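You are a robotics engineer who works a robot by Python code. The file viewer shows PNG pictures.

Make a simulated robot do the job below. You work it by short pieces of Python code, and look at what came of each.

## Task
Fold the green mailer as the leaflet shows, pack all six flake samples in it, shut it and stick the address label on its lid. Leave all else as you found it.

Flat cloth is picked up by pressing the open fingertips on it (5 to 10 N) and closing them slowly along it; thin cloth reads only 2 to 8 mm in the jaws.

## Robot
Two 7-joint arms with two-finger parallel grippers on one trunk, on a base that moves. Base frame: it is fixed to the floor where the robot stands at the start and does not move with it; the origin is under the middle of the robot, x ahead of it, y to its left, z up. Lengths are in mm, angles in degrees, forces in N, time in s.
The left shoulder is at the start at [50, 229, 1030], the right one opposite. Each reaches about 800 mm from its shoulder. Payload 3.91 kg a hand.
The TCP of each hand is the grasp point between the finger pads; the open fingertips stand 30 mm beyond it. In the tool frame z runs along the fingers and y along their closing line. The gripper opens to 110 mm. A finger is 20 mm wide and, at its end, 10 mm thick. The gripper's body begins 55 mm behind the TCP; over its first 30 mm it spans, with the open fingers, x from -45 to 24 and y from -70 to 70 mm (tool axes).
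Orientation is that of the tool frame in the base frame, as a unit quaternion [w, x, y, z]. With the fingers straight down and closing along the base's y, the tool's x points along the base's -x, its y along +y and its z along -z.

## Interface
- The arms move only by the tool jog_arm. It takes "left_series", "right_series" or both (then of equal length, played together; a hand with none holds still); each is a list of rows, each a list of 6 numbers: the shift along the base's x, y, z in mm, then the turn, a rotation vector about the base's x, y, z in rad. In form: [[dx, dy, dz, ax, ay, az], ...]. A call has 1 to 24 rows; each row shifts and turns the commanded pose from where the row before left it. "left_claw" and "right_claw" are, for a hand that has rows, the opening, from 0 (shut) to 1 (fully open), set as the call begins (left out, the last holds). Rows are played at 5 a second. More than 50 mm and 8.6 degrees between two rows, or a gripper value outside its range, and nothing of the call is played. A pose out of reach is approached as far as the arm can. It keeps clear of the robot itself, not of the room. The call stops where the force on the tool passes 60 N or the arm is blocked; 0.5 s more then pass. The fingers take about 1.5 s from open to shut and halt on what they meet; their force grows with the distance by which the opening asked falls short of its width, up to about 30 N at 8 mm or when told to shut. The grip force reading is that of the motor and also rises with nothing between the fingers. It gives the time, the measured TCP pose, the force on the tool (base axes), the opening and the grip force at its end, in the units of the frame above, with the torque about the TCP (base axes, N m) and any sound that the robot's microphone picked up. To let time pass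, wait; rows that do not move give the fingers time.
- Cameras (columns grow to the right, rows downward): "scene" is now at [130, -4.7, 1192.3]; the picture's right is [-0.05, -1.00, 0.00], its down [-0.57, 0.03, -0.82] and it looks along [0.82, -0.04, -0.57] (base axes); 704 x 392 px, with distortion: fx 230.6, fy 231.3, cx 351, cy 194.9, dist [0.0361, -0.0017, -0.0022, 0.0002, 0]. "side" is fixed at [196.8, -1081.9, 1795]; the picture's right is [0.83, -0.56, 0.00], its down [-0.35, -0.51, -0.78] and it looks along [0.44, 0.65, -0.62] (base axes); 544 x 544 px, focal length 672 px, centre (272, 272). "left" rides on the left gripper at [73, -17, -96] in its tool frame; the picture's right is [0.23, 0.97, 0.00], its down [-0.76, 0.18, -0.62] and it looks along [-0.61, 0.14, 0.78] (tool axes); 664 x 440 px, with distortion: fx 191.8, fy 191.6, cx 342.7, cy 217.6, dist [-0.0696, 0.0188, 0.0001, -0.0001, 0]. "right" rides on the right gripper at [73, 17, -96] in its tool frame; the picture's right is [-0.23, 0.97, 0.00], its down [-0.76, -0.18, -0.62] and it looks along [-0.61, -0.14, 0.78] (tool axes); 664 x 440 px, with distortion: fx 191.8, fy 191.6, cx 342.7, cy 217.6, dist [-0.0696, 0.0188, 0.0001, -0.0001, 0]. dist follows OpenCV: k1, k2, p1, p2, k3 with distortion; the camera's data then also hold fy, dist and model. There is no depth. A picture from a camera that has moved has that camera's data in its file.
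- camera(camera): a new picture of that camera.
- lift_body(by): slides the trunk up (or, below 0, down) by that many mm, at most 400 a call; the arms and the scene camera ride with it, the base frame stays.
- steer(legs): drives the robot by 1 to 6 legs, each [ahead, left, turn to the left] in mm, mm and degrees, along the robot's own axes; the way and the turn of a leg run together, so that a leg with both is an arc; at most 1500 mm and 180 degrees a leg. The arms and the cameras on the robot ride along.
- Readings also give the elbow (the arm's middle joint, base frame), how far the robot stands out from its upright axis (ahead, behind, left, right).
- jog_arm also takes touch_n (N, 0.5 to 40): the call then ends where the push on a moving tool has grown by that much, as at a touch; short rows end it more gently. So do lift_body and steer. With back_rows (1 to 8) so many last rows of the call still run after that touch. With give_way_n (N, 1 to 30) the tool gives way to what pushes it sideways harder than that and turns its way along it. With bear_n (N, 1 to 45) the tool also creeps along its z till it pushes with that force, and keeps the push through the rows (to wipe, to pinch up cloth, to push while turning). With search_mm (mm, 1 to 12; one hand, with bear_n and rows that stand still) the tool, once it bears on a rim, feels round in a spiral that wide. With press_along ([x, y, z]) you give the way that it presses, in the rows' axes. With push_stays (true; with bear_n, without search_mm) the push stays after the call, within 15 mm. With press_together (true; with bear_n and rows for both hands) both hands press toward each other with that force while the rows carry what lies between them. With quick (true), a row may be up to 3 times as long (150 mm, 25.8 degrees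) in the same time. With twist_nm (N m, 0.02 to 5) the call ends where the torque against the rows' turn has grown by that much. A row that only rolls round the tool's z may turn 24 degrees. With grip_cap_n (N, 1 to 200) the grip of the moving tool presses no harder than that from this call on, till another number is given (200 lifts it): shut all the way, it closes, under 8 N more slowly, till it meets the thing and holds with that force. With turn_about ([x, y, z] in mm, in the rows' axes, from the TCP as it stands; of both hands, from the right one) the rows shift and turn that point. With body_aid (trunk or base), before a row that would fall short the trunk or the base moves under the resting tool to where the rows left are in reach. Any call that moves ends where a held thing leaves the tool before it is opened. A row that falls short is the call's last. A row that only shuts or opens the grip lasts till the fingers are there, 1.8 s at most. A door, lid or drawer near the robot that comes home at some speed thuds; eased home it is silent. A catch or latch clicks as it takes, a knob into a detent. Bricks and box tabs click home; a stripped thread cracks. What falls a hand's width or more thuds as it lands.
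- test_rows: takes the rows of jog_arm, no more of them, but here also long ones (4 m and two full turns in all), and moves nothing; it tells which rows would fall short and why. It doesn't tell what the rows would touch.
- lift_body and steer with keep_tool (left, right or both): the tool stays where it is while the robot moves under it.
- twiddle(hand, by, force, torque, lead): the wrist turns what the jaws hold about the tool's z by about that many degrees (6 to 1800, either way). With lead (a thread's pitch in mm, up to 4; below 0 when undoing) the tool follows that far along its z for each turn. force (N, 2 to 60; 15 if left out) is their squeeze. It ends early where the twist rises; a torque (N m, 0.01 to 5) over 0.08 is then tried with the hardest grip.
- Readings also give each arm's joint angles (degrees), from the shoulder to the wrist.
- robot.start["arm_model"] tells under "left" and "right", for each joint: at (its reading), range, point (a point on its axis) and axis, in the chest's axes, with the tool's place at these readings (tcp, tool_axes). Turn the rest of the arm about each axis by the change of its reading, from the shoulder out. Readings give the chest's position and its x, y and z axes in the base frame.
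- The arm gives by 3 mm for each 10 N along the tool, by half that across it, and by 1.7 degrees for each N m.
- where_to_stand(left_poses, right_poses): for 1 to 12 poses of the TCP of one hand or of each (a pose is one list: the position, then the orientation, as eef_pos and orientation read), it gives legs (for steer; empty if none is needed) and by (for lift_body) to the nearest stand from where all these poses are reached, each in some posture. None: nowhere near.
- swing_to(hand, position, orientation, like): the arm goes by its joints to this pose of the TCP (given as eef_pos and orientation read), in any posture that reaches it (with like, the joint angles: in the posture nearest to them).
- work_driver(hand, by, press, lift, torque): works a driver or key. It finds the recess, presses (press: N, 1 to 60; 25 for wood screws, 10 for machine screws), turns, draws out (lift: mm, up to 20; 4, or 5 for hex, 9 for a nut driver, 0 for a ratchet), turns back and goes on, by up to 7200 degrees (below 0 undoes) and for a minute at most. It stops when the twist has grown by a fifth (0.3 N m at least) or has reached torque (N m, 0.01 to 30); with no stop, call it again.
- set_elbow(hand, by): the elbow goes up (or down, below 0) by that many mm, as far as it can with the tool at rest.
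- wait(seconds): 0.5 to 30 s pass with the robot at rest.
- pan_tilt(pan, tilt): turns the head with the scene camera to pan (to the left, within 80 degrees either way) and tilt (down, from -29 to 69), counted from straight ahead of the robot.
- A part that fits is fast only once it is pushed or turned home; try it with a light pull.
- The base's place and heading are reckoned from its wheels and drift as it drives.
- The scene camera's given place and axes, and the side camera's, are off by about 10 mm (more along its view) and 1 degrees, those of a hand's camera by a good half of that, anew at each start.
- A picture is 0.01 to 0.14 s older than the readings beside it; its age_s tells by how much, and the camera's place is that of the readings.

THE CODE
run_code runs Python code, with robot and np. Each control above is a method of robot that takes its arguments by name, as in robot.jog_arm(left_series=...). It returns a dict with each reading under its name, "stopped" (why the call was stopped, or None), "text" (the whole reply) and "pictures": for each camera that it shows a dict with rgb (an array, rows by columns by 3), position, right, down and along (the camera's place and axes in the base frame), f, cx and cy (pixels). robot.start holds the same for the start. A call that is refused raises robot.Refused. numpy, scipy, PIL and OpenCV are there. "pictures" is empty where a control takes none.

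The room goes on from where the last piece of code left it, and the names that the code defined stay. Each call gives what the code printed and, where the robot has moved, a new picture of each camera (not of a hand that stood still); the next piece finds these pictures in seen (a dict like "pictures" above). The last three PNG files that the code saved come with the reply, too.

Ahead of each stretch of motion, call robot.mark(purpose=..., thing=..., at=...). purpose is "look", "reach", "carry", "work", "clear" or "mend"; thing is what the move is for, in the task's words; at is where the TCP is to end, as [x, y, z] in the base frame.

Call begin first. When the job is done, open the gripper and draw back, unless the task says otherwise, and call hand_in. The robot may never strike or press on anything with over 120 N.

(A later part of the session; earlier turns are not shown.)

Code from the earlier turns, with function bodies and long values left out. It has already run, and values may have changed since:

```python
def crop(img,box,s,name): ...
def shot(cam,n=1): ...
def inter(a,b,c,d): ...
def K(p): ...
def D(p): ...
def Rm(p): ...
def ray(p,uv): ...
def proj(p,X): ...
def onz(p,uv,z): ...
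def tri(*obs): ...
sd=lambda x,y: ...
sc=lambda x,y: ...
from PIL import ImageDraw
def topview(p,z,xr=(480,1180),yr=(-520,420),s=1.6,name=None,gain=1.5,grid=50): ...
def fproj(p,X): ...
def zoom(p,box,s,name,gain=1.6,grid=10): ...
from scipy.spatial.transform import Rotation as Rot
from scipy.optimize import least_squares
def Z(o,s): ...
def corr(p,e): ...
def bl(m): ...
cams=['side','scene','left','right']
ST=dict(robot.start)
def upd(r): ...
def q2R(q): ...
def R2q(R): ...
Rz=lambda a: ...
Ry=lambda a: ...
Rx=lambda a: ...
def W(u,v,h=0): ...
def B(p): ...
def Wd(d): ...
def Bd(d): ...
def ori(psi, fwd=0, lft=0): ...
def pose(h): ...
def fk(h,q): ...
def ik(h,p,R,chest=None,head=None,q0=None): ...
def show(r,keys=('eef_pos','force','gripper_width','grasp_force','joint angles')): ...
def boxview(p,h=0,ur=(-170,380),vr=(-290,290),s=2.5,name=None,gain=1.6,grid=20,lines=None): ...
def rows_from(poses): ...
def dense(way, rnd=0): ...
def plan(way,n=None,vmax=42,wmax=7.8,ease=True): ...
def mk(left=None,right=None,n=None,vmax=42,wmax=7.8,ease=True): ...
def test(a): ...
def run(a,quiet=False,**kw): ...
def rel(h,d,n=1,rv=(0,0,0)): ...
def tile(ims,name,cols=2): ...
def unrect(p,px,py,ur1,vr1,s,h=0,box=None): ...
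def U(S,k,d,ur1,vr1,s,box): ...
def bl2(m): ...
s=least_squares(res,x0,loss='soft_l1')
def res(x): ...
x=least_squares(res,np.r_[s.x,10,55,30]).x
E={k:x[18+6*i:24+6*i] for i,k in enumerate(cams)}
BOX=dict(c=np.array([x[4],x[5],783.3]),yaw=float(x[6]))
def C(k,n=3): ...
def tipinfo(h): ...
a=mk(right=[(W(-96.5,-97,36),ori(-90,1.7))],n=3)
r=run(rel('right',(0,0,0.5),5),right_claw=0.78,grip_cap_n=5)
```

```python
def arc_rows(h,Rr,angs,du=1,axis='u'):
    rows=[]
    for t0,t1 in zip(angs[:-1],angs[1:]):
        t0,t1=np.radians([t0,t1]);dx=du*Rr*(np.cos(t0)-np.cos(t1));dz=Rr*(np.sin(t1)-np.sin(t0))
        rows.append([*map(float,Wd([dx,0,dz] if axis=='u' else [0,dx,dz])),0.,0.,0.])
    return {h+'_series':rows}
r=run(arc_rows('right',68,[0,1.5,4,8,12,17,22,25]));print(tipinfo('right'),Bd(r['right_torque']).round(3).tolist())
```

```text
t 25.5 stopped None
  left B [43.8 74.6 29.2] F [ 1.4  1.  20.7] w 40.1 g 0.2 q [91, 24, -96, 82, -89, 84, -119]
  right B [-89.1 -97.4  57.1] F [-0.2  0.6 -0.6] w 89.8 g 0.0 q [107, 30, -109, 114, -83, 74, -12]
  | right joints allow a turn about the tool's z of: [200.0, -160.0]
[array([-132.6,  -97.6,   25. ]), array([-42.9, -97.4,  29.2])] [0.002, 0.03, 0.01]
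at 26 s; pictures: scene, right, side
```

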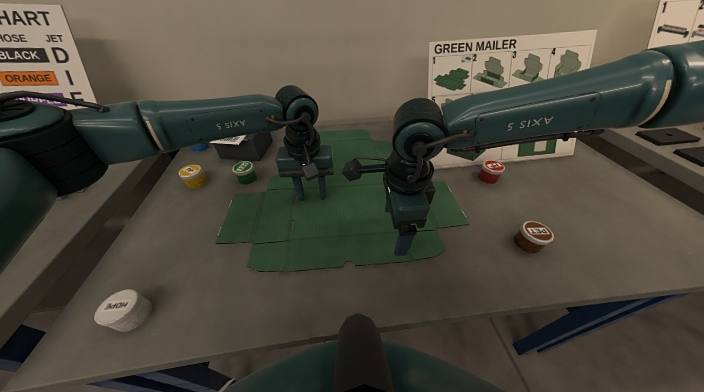

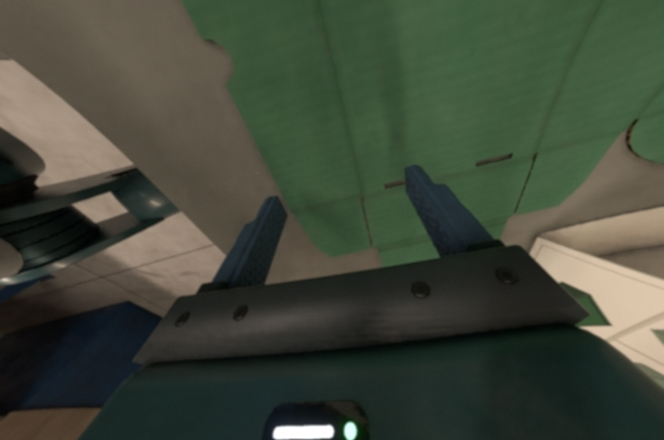

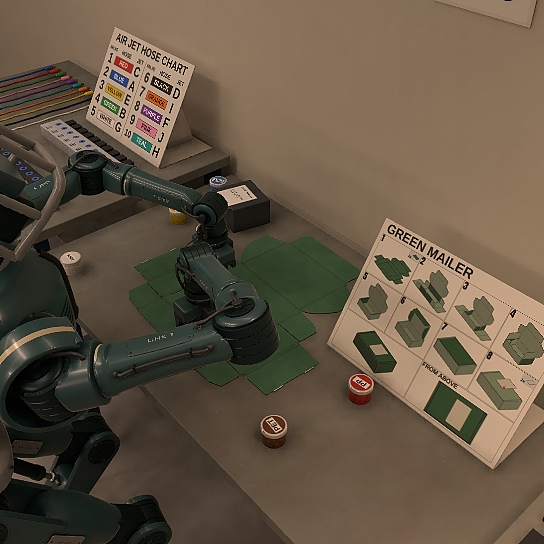

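```python
A_,B_=77.3,120.0
ANG=dict(front=0,back=0,lid=0,tuck=0,dL=0,dR=0,eFL=0,eFR=0,eBL=0,eBR=0,oL=0,oR=0,sL=0,sR=0,iL=0,iR=0)
def mir(P,su=1,sv=1): return [(u*su,v*sv) for u,v in P]
PAN={'base':(None,None,None,[(-A_,B_),(A_,B_),(A_,-B_),(-A_,-B_)]),
 'front':('base',(-A_,0),(0,1),[(-A_,118),(-145.2,118),(-145.2,10),(-138.5,7),(-135.7,0),(-138.5,-7),(-145.2,-10),(-145.2,-118),(-A_,-118)]),
 'back':('base',(A_,0),(0,-1),[(A_,118),(146.3,118),(146.3,-118),(A_,-118)]),
 'lid':('back',(146.3,0),(0,-1),[(146.3,110),(295,110),(295,-110),(146.3,-110)]),
 'tuck':('lid',(295,0),(0,-1),[(295,105),(342,105),(352,100),(356,90),(356,-90),(352,-100),(342,-105),(295,-105)])}
for nm,sv in(('L',1),('R',-1)):
    PAN['d'+nm]=('lid',(0,110*sv),(sv,0),mir([(148,110),(149,118),(160,135),(180,153),(210,170),(267,170),(287,110)],1,sv))
    PAN['eF'+nm]=('front',(0,118*sv),(sv,0),mir([(-79.5,118),(-79.5,186),(-83,190),(-128,190),(-141,166),(-143.5,118)],1,sv))
    PAN['eB'+nm]=('back',(0,118*sv),(sv,0),mir([(-79.5,118),(-79.5,186),(-83,190),(-128,190),(-141,166),(-143.5,118)],-1,sv))
    PAN['o'+nm]=('base',(0,B_*sv),(sv,0),mir([(-77,B_),(-77,189.5),(77,189.5),(77,B_)],1,sv))
    PAN['s'+nm]=('o'+nm,(0,189.5*sv),(sv,0),mir([(-73.5,189.5),(-73.5,197.5),(73.5,197.5),(73.5,189.5)],1,sv))
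    PAN['i'+nm]=('s'+nm,(0,197.5*sv),(sv,0),mir([(-73.5,197.5),(-71,264),(71,264),(73.5,197.5)],1,sv))
def xf(name,pts,ang):
    X=np.array([[*p,0.][:3] for p in np.atleast_2d(pts)],float)
    while PAN[name][0]:
        par,o,ax,_=PAN[name];o=np.array([*o,0.]);X=Rot.from_rotvec(np.array([*ax,0.])*np.radians(ang[name])).apply(X-o)+o;name=par
    return X
SLOTS=[[(su*25.3,sv*112.2),(su*56.3,sv*112.2),(su*56.3,sv*116.8),(su*25.3,sv*116.8)] for su in(1,-1) for sv in(1,-1)]
def overlay(p,box,s,name=None,ang=None,bx=None,gain=1.8,only=None,extra=()):
    ang={**ANG,**(ang or {})};bx=bx or BOX;im=zoom(p,box,s,None,gain,grid=10 if s>=4 else 50);d=ImageDraw.Draw(im)
    polys=[(n,PAN[n][3]) for n in PAN if only is None or n in only]+[('base',q) for q in SLOTS]
    for n,poly in polys:
        X=xf(n,poly+[poly[0]],ang);X=np.concatenate([np.linspace(a,b,12) for a,b in zip(X[:-1],X[1:])])
        Xw=bx['c']+Rz(bx['yaw']).apply(X);c=(Xw-p['position'])@Rm(p).T;ok=(c[:,2]>10)&(np.hypot(c[:,0],c[:,1])<2.6*c[:,2])
        uv=(fproj(p,Xw)+.5-box[:2])*s
        for i in range(len(uv)-1):
            if ok[i] and ok[i+1]: d.line([tuple(uv[i]),tuple(uv[i+1])],fill=(255,60,60))
    for e in extra:
        q=(fproj(p,W(*e))[0]+.5-box[:2])*s;d.ellipse([q[0]-3,q[1]-3,q[0]+3,q[1]+3],outline='cyan')
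    if name: im.save(name)
    return im
pr,pl,ps=C('right'),C('left'),C('scene')
overlay(pr,(150,0,664,290),3,'a.png');overlay(pl,(0,0,664,310),2.3,'b.png');overlay(ps,(200,120,490,285),5,'c.png')
```

```text
at 26 s; pictures: a.png, b.png, c.png
```

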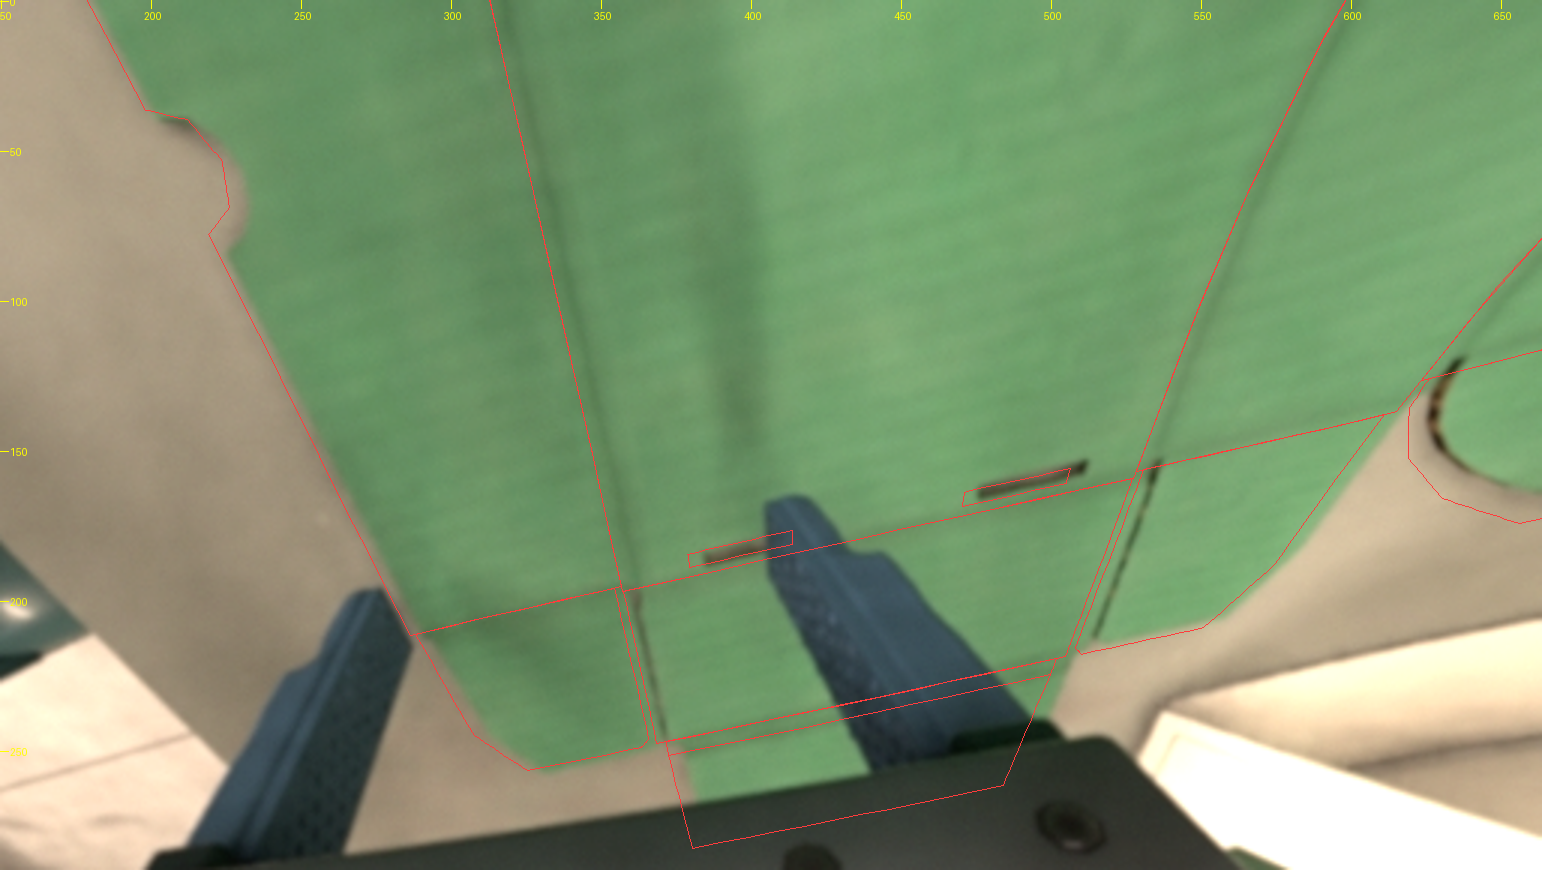

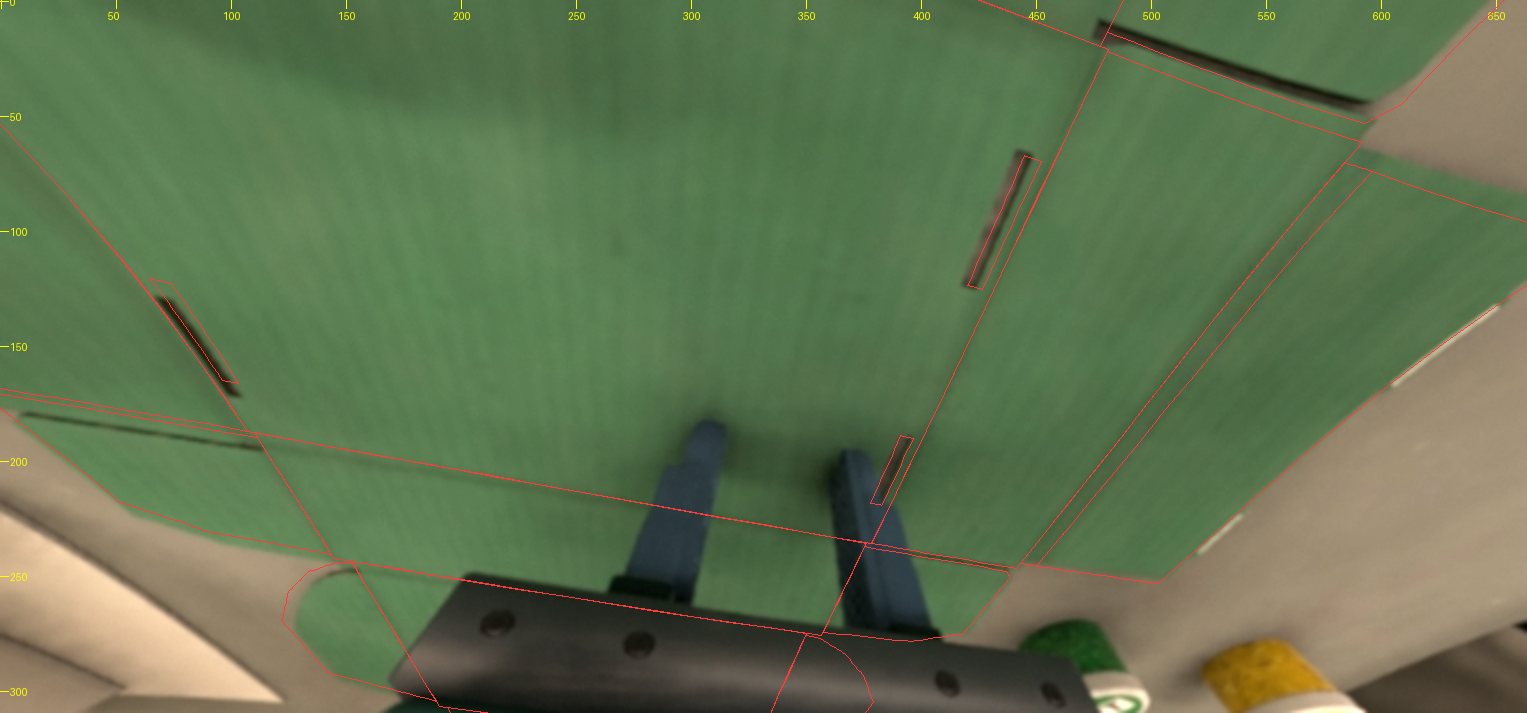

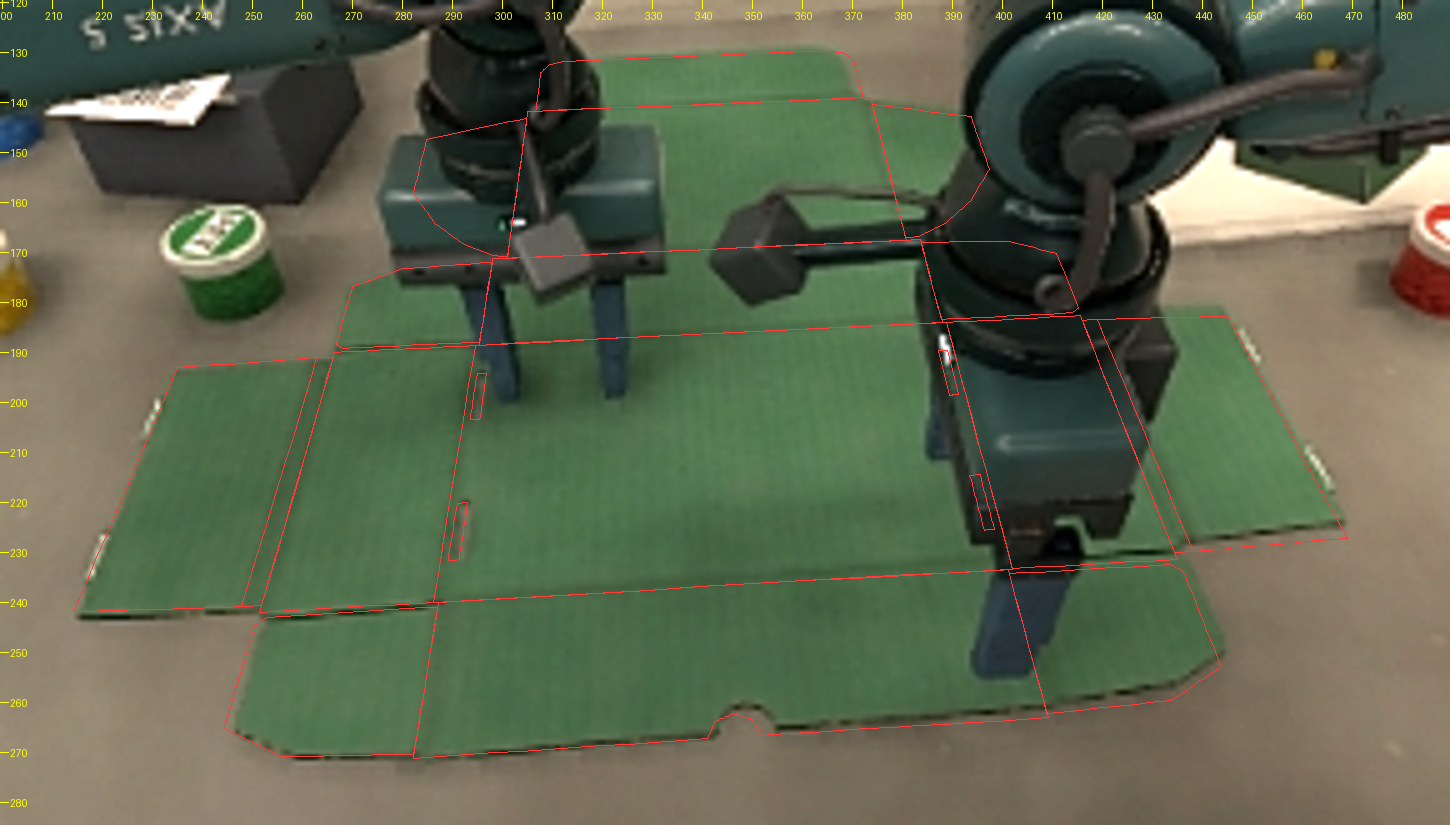

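```python
def fit(obs,free=(),pose_free=True,apply=True,prior=None):
    # obs: (pic, panel, (u,v[,h]) , pixel)  or line obs: (pic,panel,((u,v),(u,v)),pixel)
    def unpack(x):
        bx=dict(c=BOX['c']+[x[0],x[1],0],yaw=BOX['yaw']+x[2]);return bx,{**ANG,**{k:x[3+i] for i,k in enumerate(free)}}
    def f(x):
        bx,an=unpack(x);r=[]
        for p,pn,uv,px in obs:
            if np.ndim(uv)==2:
                X=bx['c']+Rz(bx['yaw']).apply(xf(pn,uv,an));n=np.cross(X[0]-p['position'],X[1]-p['position']);n/=np.linalg.norm(n)
                r.append(p['f']*n@ray(p,px))
            else:
                X=bx['c']+Rz(bx['yaw']).apply(xf(pn,[uv],an));r+=list(fproj(p,X)[0]-px)
        r+=list(x[:3]*(0.003 if pose_free else 100))+[0.003*(x[3+i]-ANG[k]) for i,k in enumerate(free)]
        return np.array(r)
    s=least_squares(f,np.r_[0,0,0,[ANG[k] for k in free]],loss='soft_l1',f_scale=1.5);bx,an=unpack(s.x)
    print('shift',Bd([*s.x[:2],0])[:2],'dyaw %.2f'%s.x[2],{k:round(float(an[k]),1) for k in free},'res',s.fun[:len(s.fun)-3-len(free)].round(1))
    if apply: BOX.update(bx);ANG.update(an)
    return bx,an
a=Z((150,0),3);b=Z((0,0),2.3);c=Z((200,120),5)
fit([(pr,'base',(25.3,-114.5),a(979,493)),(pr,'base',(56.3,-114.5),a(1087,467)),(pr,'base',(-56.3,-114.5),a(705,560)),(pr,'base',((-A_,0),(-A_,50)),a(507,0)),(pr,'base',((-A_,0),(-A_,50)),a(620,510)),
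(pr,'front',(-145.2,10),a(160,120)),(pr,'front',(-145.2,-10),a(228,256)),(pr,'front',(-145.2,-118),a(421,634)),
(pl,'base',(-56.3,114.5),b(1023,153)),(pl,'base',(-25.3,114.5),b(971,288)),(pl,'base',(25.3,-114.5),b(163,297)),(pl,'base',(56.3,-114.5),b(235,396)),(pl,'base',(25.3,114.5),b(905,436)),
(ps,'iL',(-71,264),c(78,613)),(ps,'iR',(-71,-264),c(1344,520)),(ps,'iL',(71,264),c(177,368)),(ps,'iR',(71,-264),c(1226,306)),(ps,'front',(-145.2,10),c(710,732)),(ps,'front',(-145.2,-10),c(775,727)),(ps,'front',(-145.2,118),c(414,755))],['front']);print(BOX)
zoom(ps,(235,225,455,285),7,'a.png',2.0)
```

```text
shift [ 2.3 -0.8] dyaw 0.95 {'front': 1.3} res [-0.5  1.5 -1.4  1.8 -0.5  0.9  1.   0.3  1.   2.5 -1.  -2.4  1.8  3.
  1.2  2.4 -0.3  0.   3.4 -0.1  1.7 -1.1  0.2  0.9 -0.2  0.6  0.2  1.1
 -0.2  0.5 -0.7  0.3  1.2 -0.2 -1.1 -0.1  1.5 -0.1]
{'c': array([737.1, -74.7, 783.3]), 'yaw': np.float64(4.1556453696724915)}
at 26 s; pictures: a.png
```

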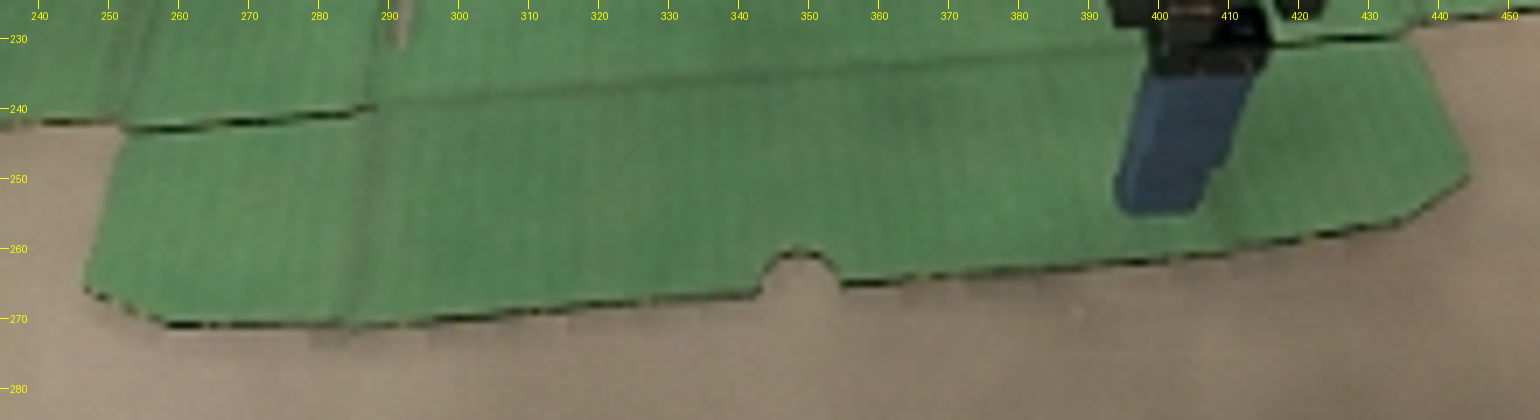

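```python
ANG['front']=0
robot.mark(purpose='mend',thing='front wall of the mailer (hook its edge again)',at=W(-95,-70,29).tolist())
r=run(rel('left',(0,0,0),3),bear_n=30,push_stays=True,quiet=True)
a=mk(right=[(W(-96,-80,50),ori(-90,2.2)),(W(-96,-70,34),ori(-90,2.2))],n=5)
r=run(a,right_claw=1.0,grip_cap_n=200,quiet=True)
r=run(rel('right',(0,0,-8),12),touch_n=2.5);print(tipinfo('right'),Bd(r['right_torque']).round(3).tolist())
log=[]
def step(a,h='right',**kw):
    r=run(a,quiet=True,**kw);print('t',r['t'],r['stopped'],'tip',tipinfo(h),'F',Bd(r[h+'_force']),'T',np.round(Bd(r[h+'_torque']),2).tolist());log.append(r);return r
PU=list(map(float,Wd([1,0,0])))
r=step(rel('right',(3,0,0),4),bear_n=7,press_along=PU)
r=step(rel('right',(0,0,4),2),bear_n=7,press_along=PU)
print(r['pictures'].keys())
p1=C('right',1);p2=C('scene',1)
zoom(p1,(180,100,400,290),6,'a.png',2.2)
```

```text
t 30.5 stopped stopped in row 10 (right hand): the force on the tool changed by as much as was asked; the commanded pose now lies on the row's line, as far along as the tool got
  left B [42.7 74.6 29.2] F [ 1.2  3.4 29.9] w 40.1 g 0.1 q [91, 24, -96, 82, -89, 84, -119]
  right B [-96.4 -70.9  29.1] F [-0.4 -0.3  0.2] w 109.5 g 0.1 q [104, 25, -110, 112, -86, 72, -9]
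  | right joints allow a turn about the tool's z of: [180.0, -160.0]
  | stopped in row 10 (right hand): the force on the tool changed by as much as was asked; the commanded pose now lies on the row's line, as far along as the tool got
[array([-150.1,  -70.7,   -2.8]), array([-40.6, -71.1,   1.1])] [-0.008, 0.031, 0.01]
t 31.7 None tip [array([-142.7,  -71.1,   -3.2]), array([-32.6, -70.8,  -0.4])] F [-7.9 -2.1  1.6] T [-0.08, 0.34, 0.1]
t 32.5 None tip [array([-142.5,  -70.9,    0.7]), array([-32.4, -70.3,   3.7])] F [-6.9 -1.2 -0.6] T [-0.07, 0.17, 0.12]
dict_keys([])
at 33 s; pictures: scene, right, side, a.png
```

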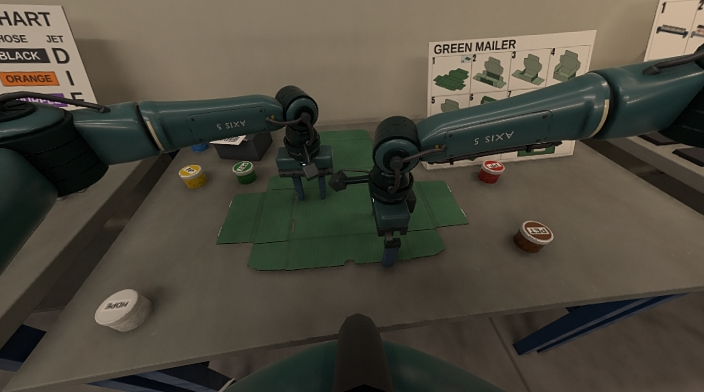

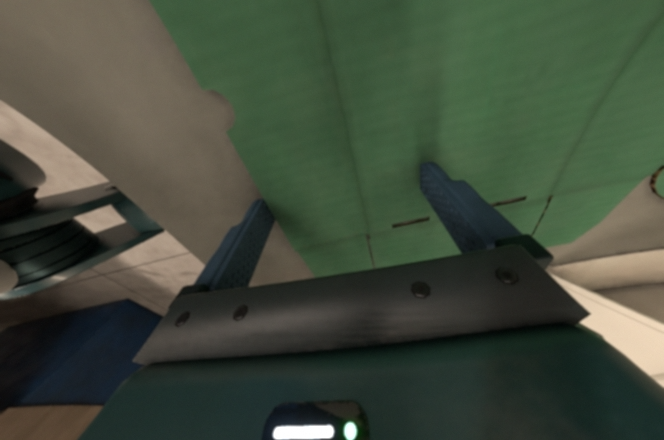

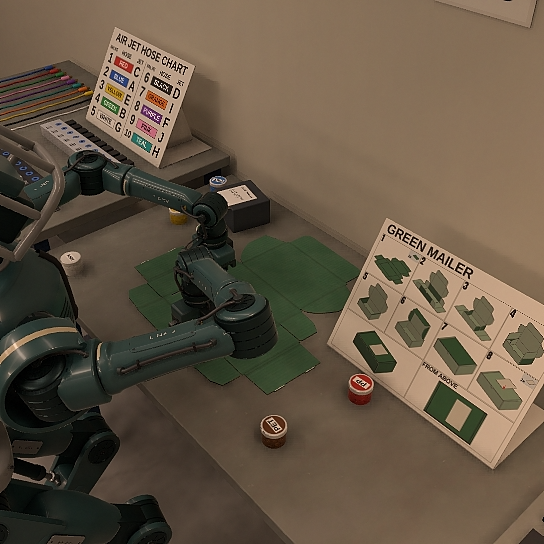

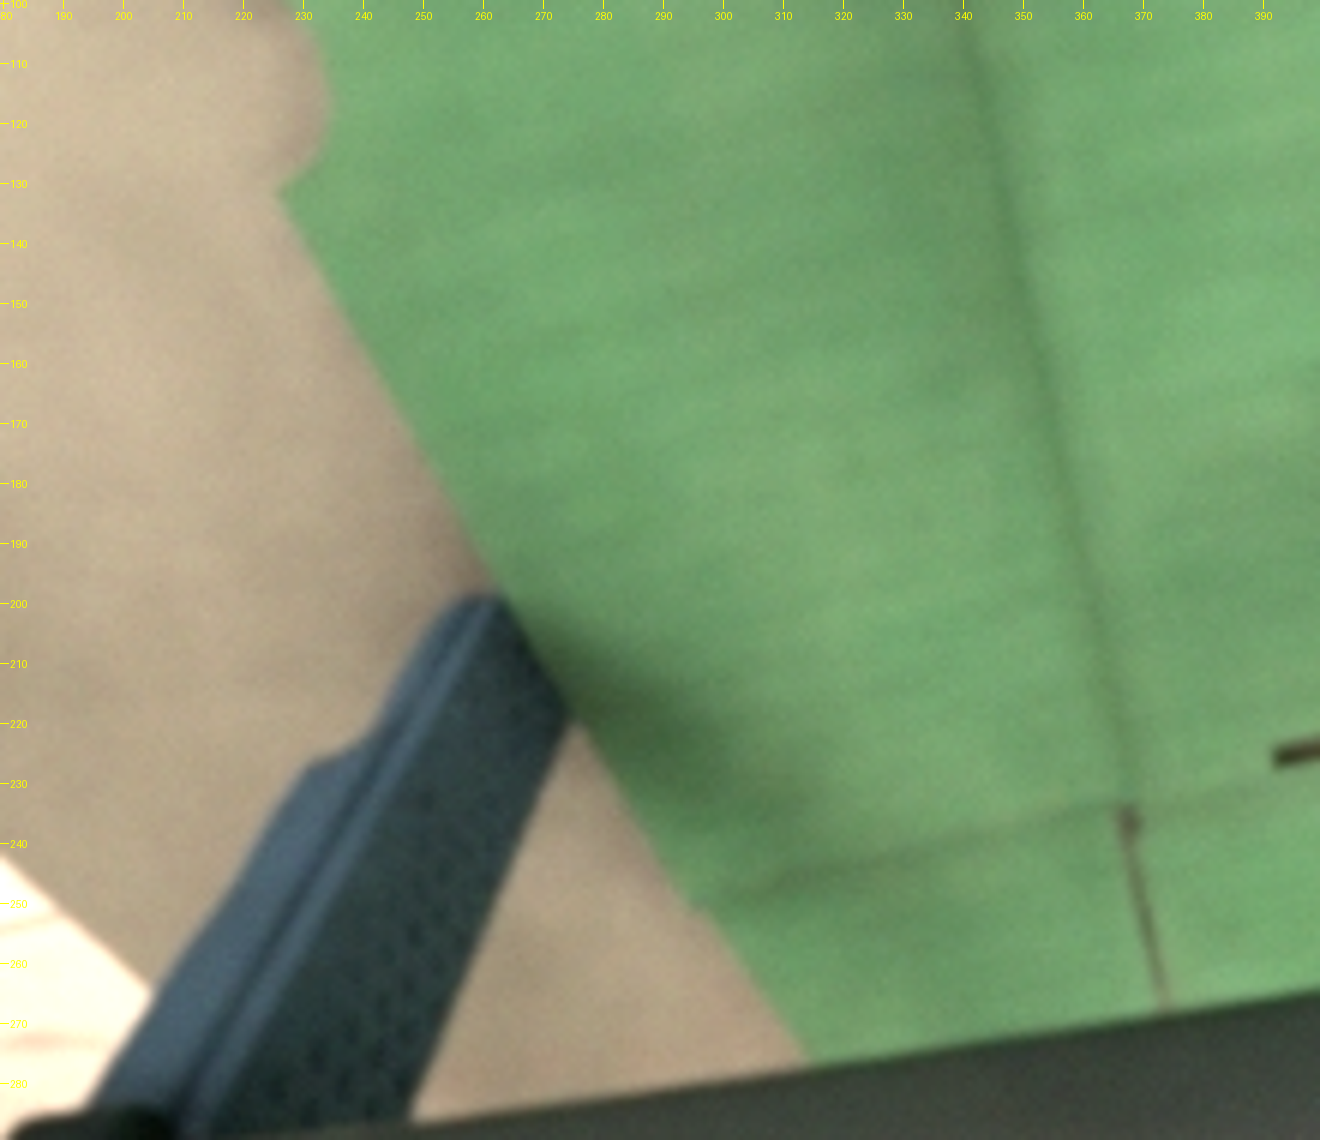

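```python
robot.mark(purpose='work',thing='front wall of the mailer (fold up)',at=W(-65,-70,78).tolist())
for t0,t1 in[(3.5,14),(14,28),(28,44)]:
    tm=np.radians((t0+t1)/2)
    r=step(arc_rows('right',67,np.linspace(t0,t1,4)),bear_n=6,press_along=list(map(float,Wd([np.cos(tm),0,-np.sin(tm)]))))
    if np.linalg.norm(r['right_force'])<3: break
zoom(C('right',1),(130,50,450,290),4.5,'a.png',2.2)
```

```text
t 33.5 None tip [array([-140.7,  -71.2,   12.6]), array([-30.7, -70.6,  15.9])] F [-6.4 -1.9 -2.1] T [-0.03, 0.07, 0.12]
t 34.5 None tip [array([-136.3,  -72.6,   26.3]), array([-26.2, -71.7,  29.3])] F [-7.6 -3.1 -0.3] T [-0.13, 0.19, 0.2]
t 35.5 None tip [array([-124.2,  -72.3,   44. ]), array([-14.2, -71.4,  46.6])] F [-7.6 -2.7  1.1] T [-0.09, 0.27, 0.17]
at 36 s; pictures: scene, right, side, a.png
```

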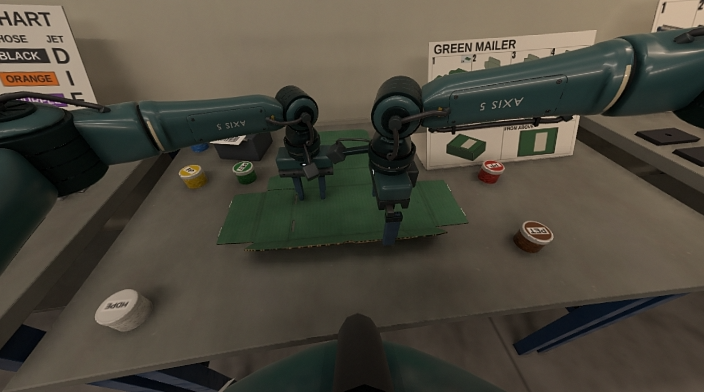

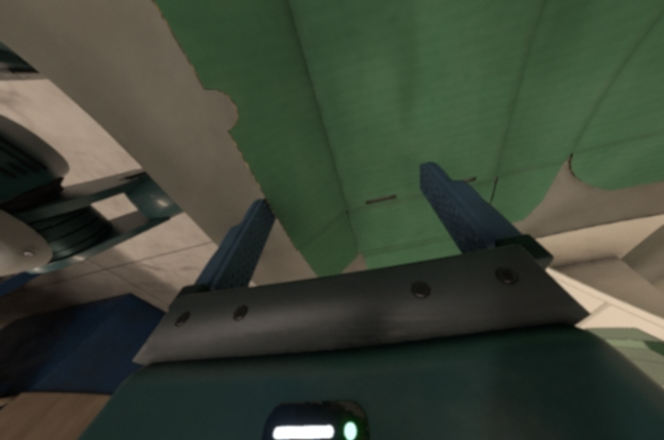

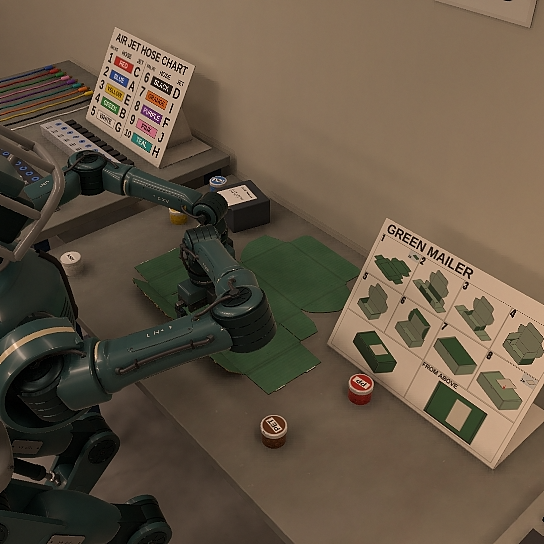

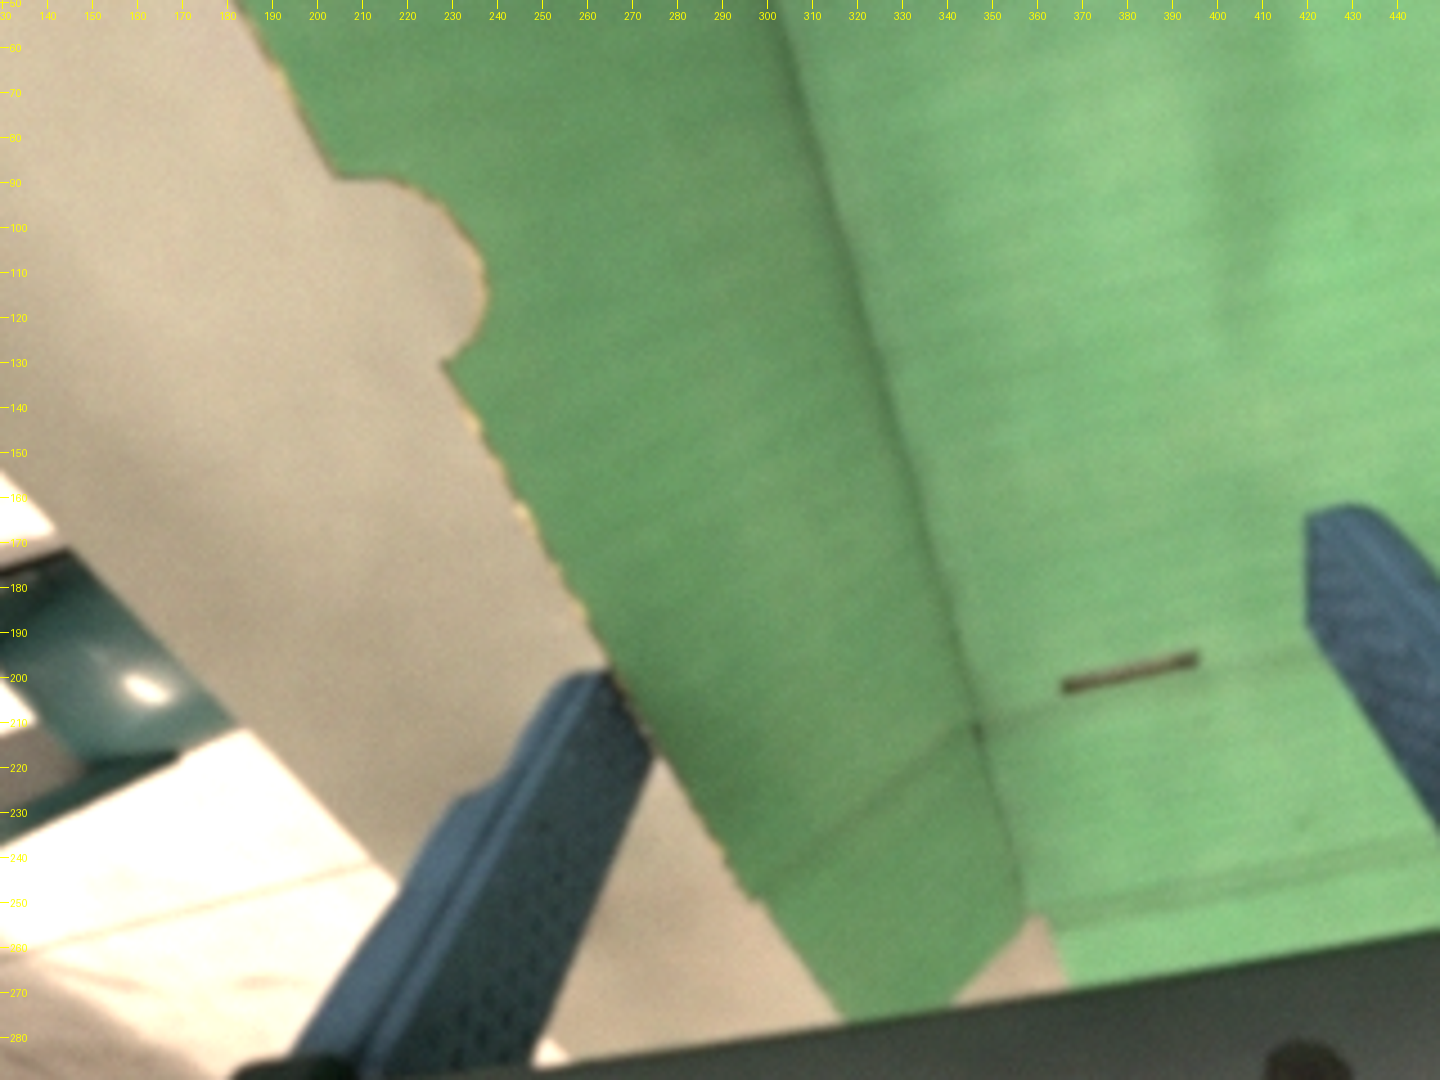

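```python
tm=np.radians(50)
r=step(arc_rows('right',66,np.linspace(43,68,5)),bear_n=4,press_along=list(map(float,Wd([np.cos(tm),0,-np.sin(tm)]))))
r=step(rel('right',(0,0,-5),4),right_claw=0.55)
zoom(C('right',1),(130,50,450,290),4.5,'a.png',2.2)
```

```text
t 36.7 None tip [array([-101. ,  -70.8,   59.1]), array([  9. , -70.5,  62.4])] F [-4.   0.5 -0.3] T [-0.01, 0.13, -0.01]
t 37.9 None tip [array([-75.7, -70.8,  58.5]), array([-15. , -71. ,  60.4])] F [-4.1  0.6  3.1] T [0.02, 0.17, 0.04]
at 38 s; pictures: scene, right, side, a.png
```

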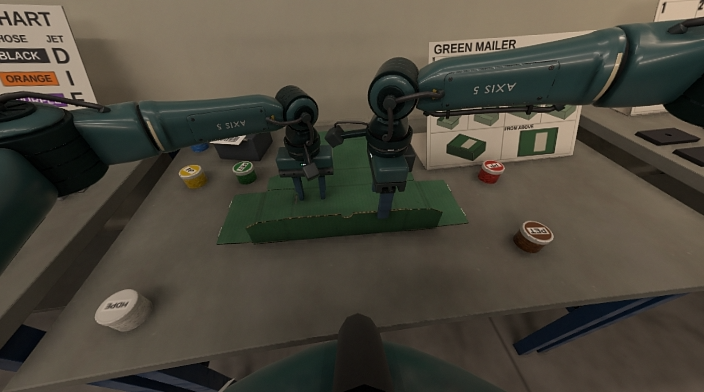

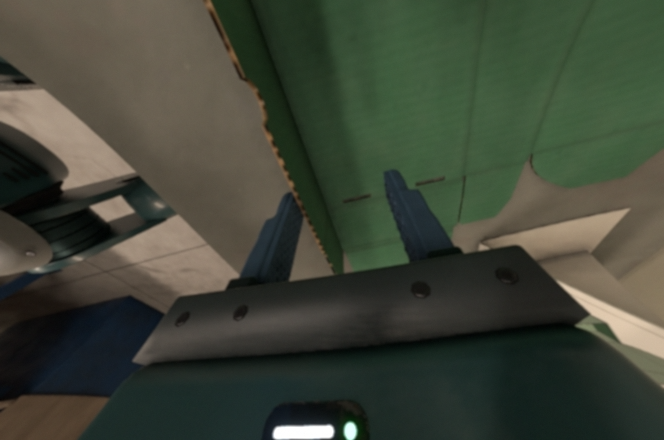

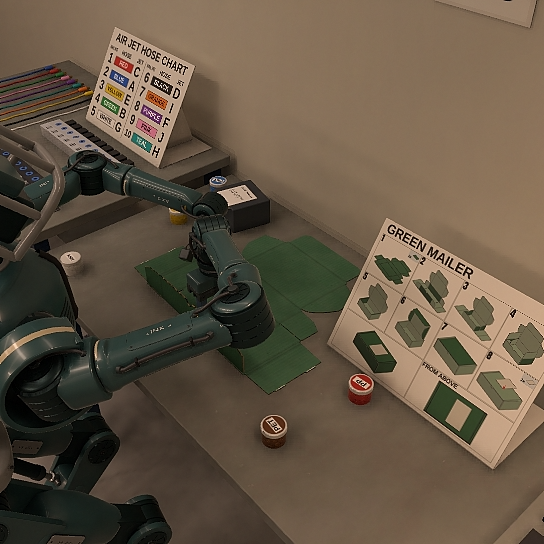

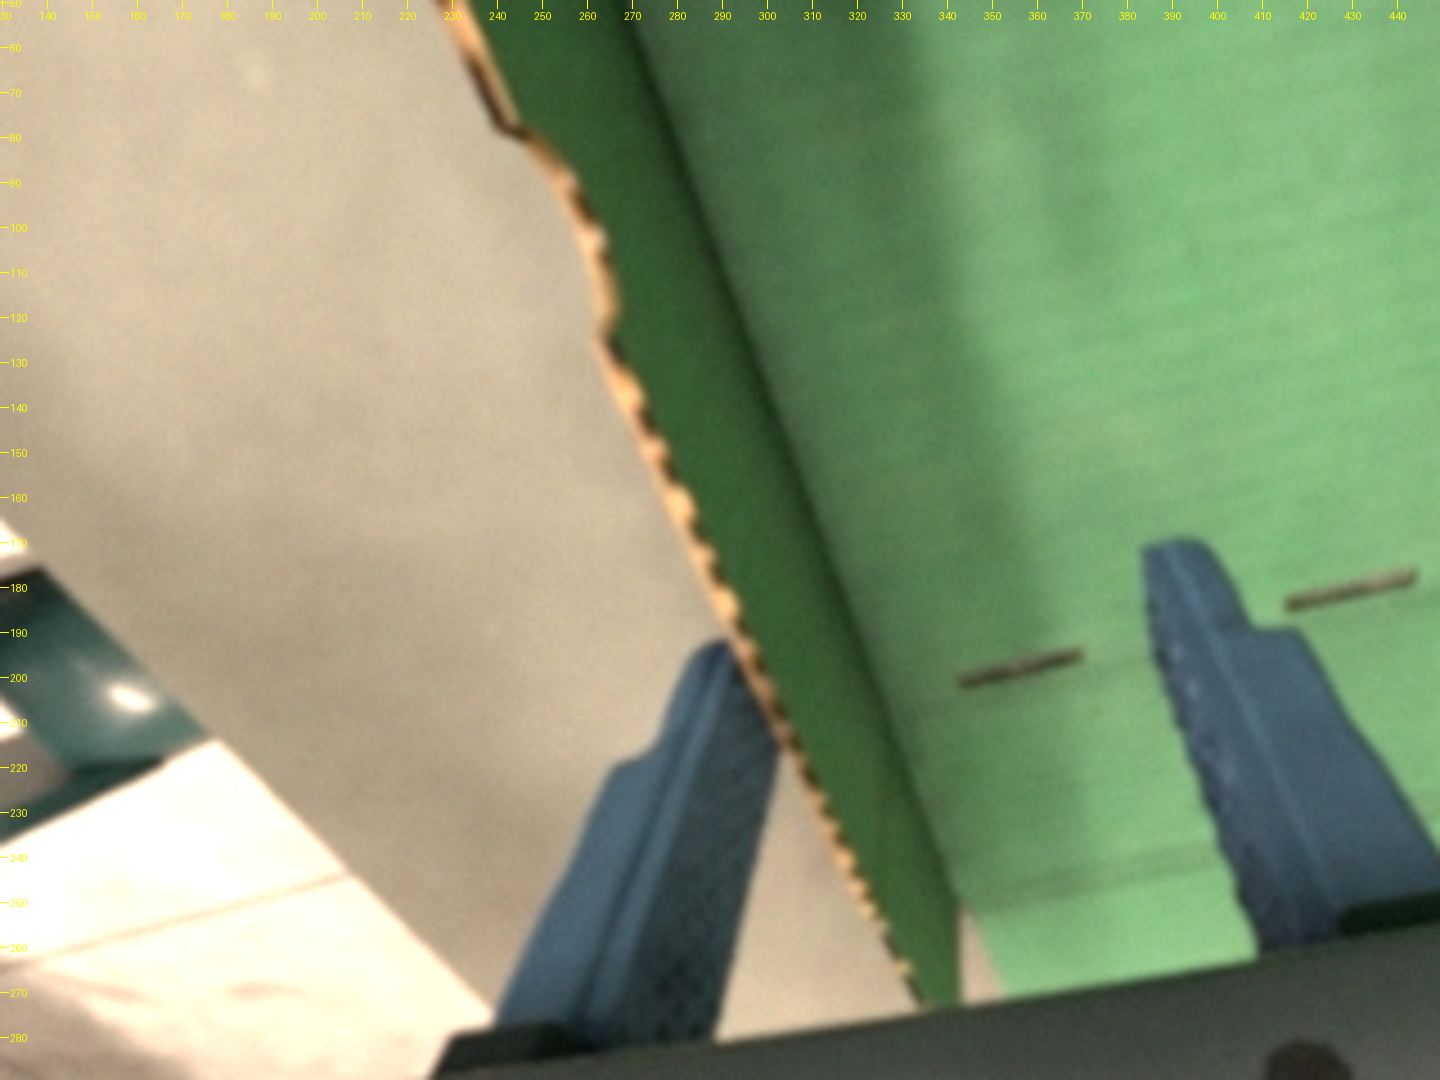

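```python
r=step(rel('right',(10,0,-6),3))
q1=(C('right',1),C('scene',1),C('left',1))
r=step(rel('right',(-6,0,0),3),right_claw=0.85)
pr,pl,ps=C('right'),C('left'),C('scene')
tile([overlay(q1[0],(150,0,500,290),2.2,None,dict(front=103)),overlay(pr,(150,0,500,290),2.2,None,dict(front=90))],'a.png');overlay(ps,(200,160,490,285),5,'b.png',dict(front=90));overlay(pl,(0,0,664,310),2.3,'c.png',dict(front=90))
```

```text
t 38.9 None tip [array([-65.9, -69.1,  52.3]), array([ -5.2, -69.3,  54.1])] F [-2.5 -0.5  3.4] T [0.03, 0.17, 0.02]
t 40.5 None tip [array([-86.9, -72.1,  50.3]), array([  7.1, -72.2,  53.9])] F [-2.  -1.  -0.3] T [-0.05, 0.01, 0.04]
at 40 s; pictures: scene, right, side, a.png, b.png, c.png
```

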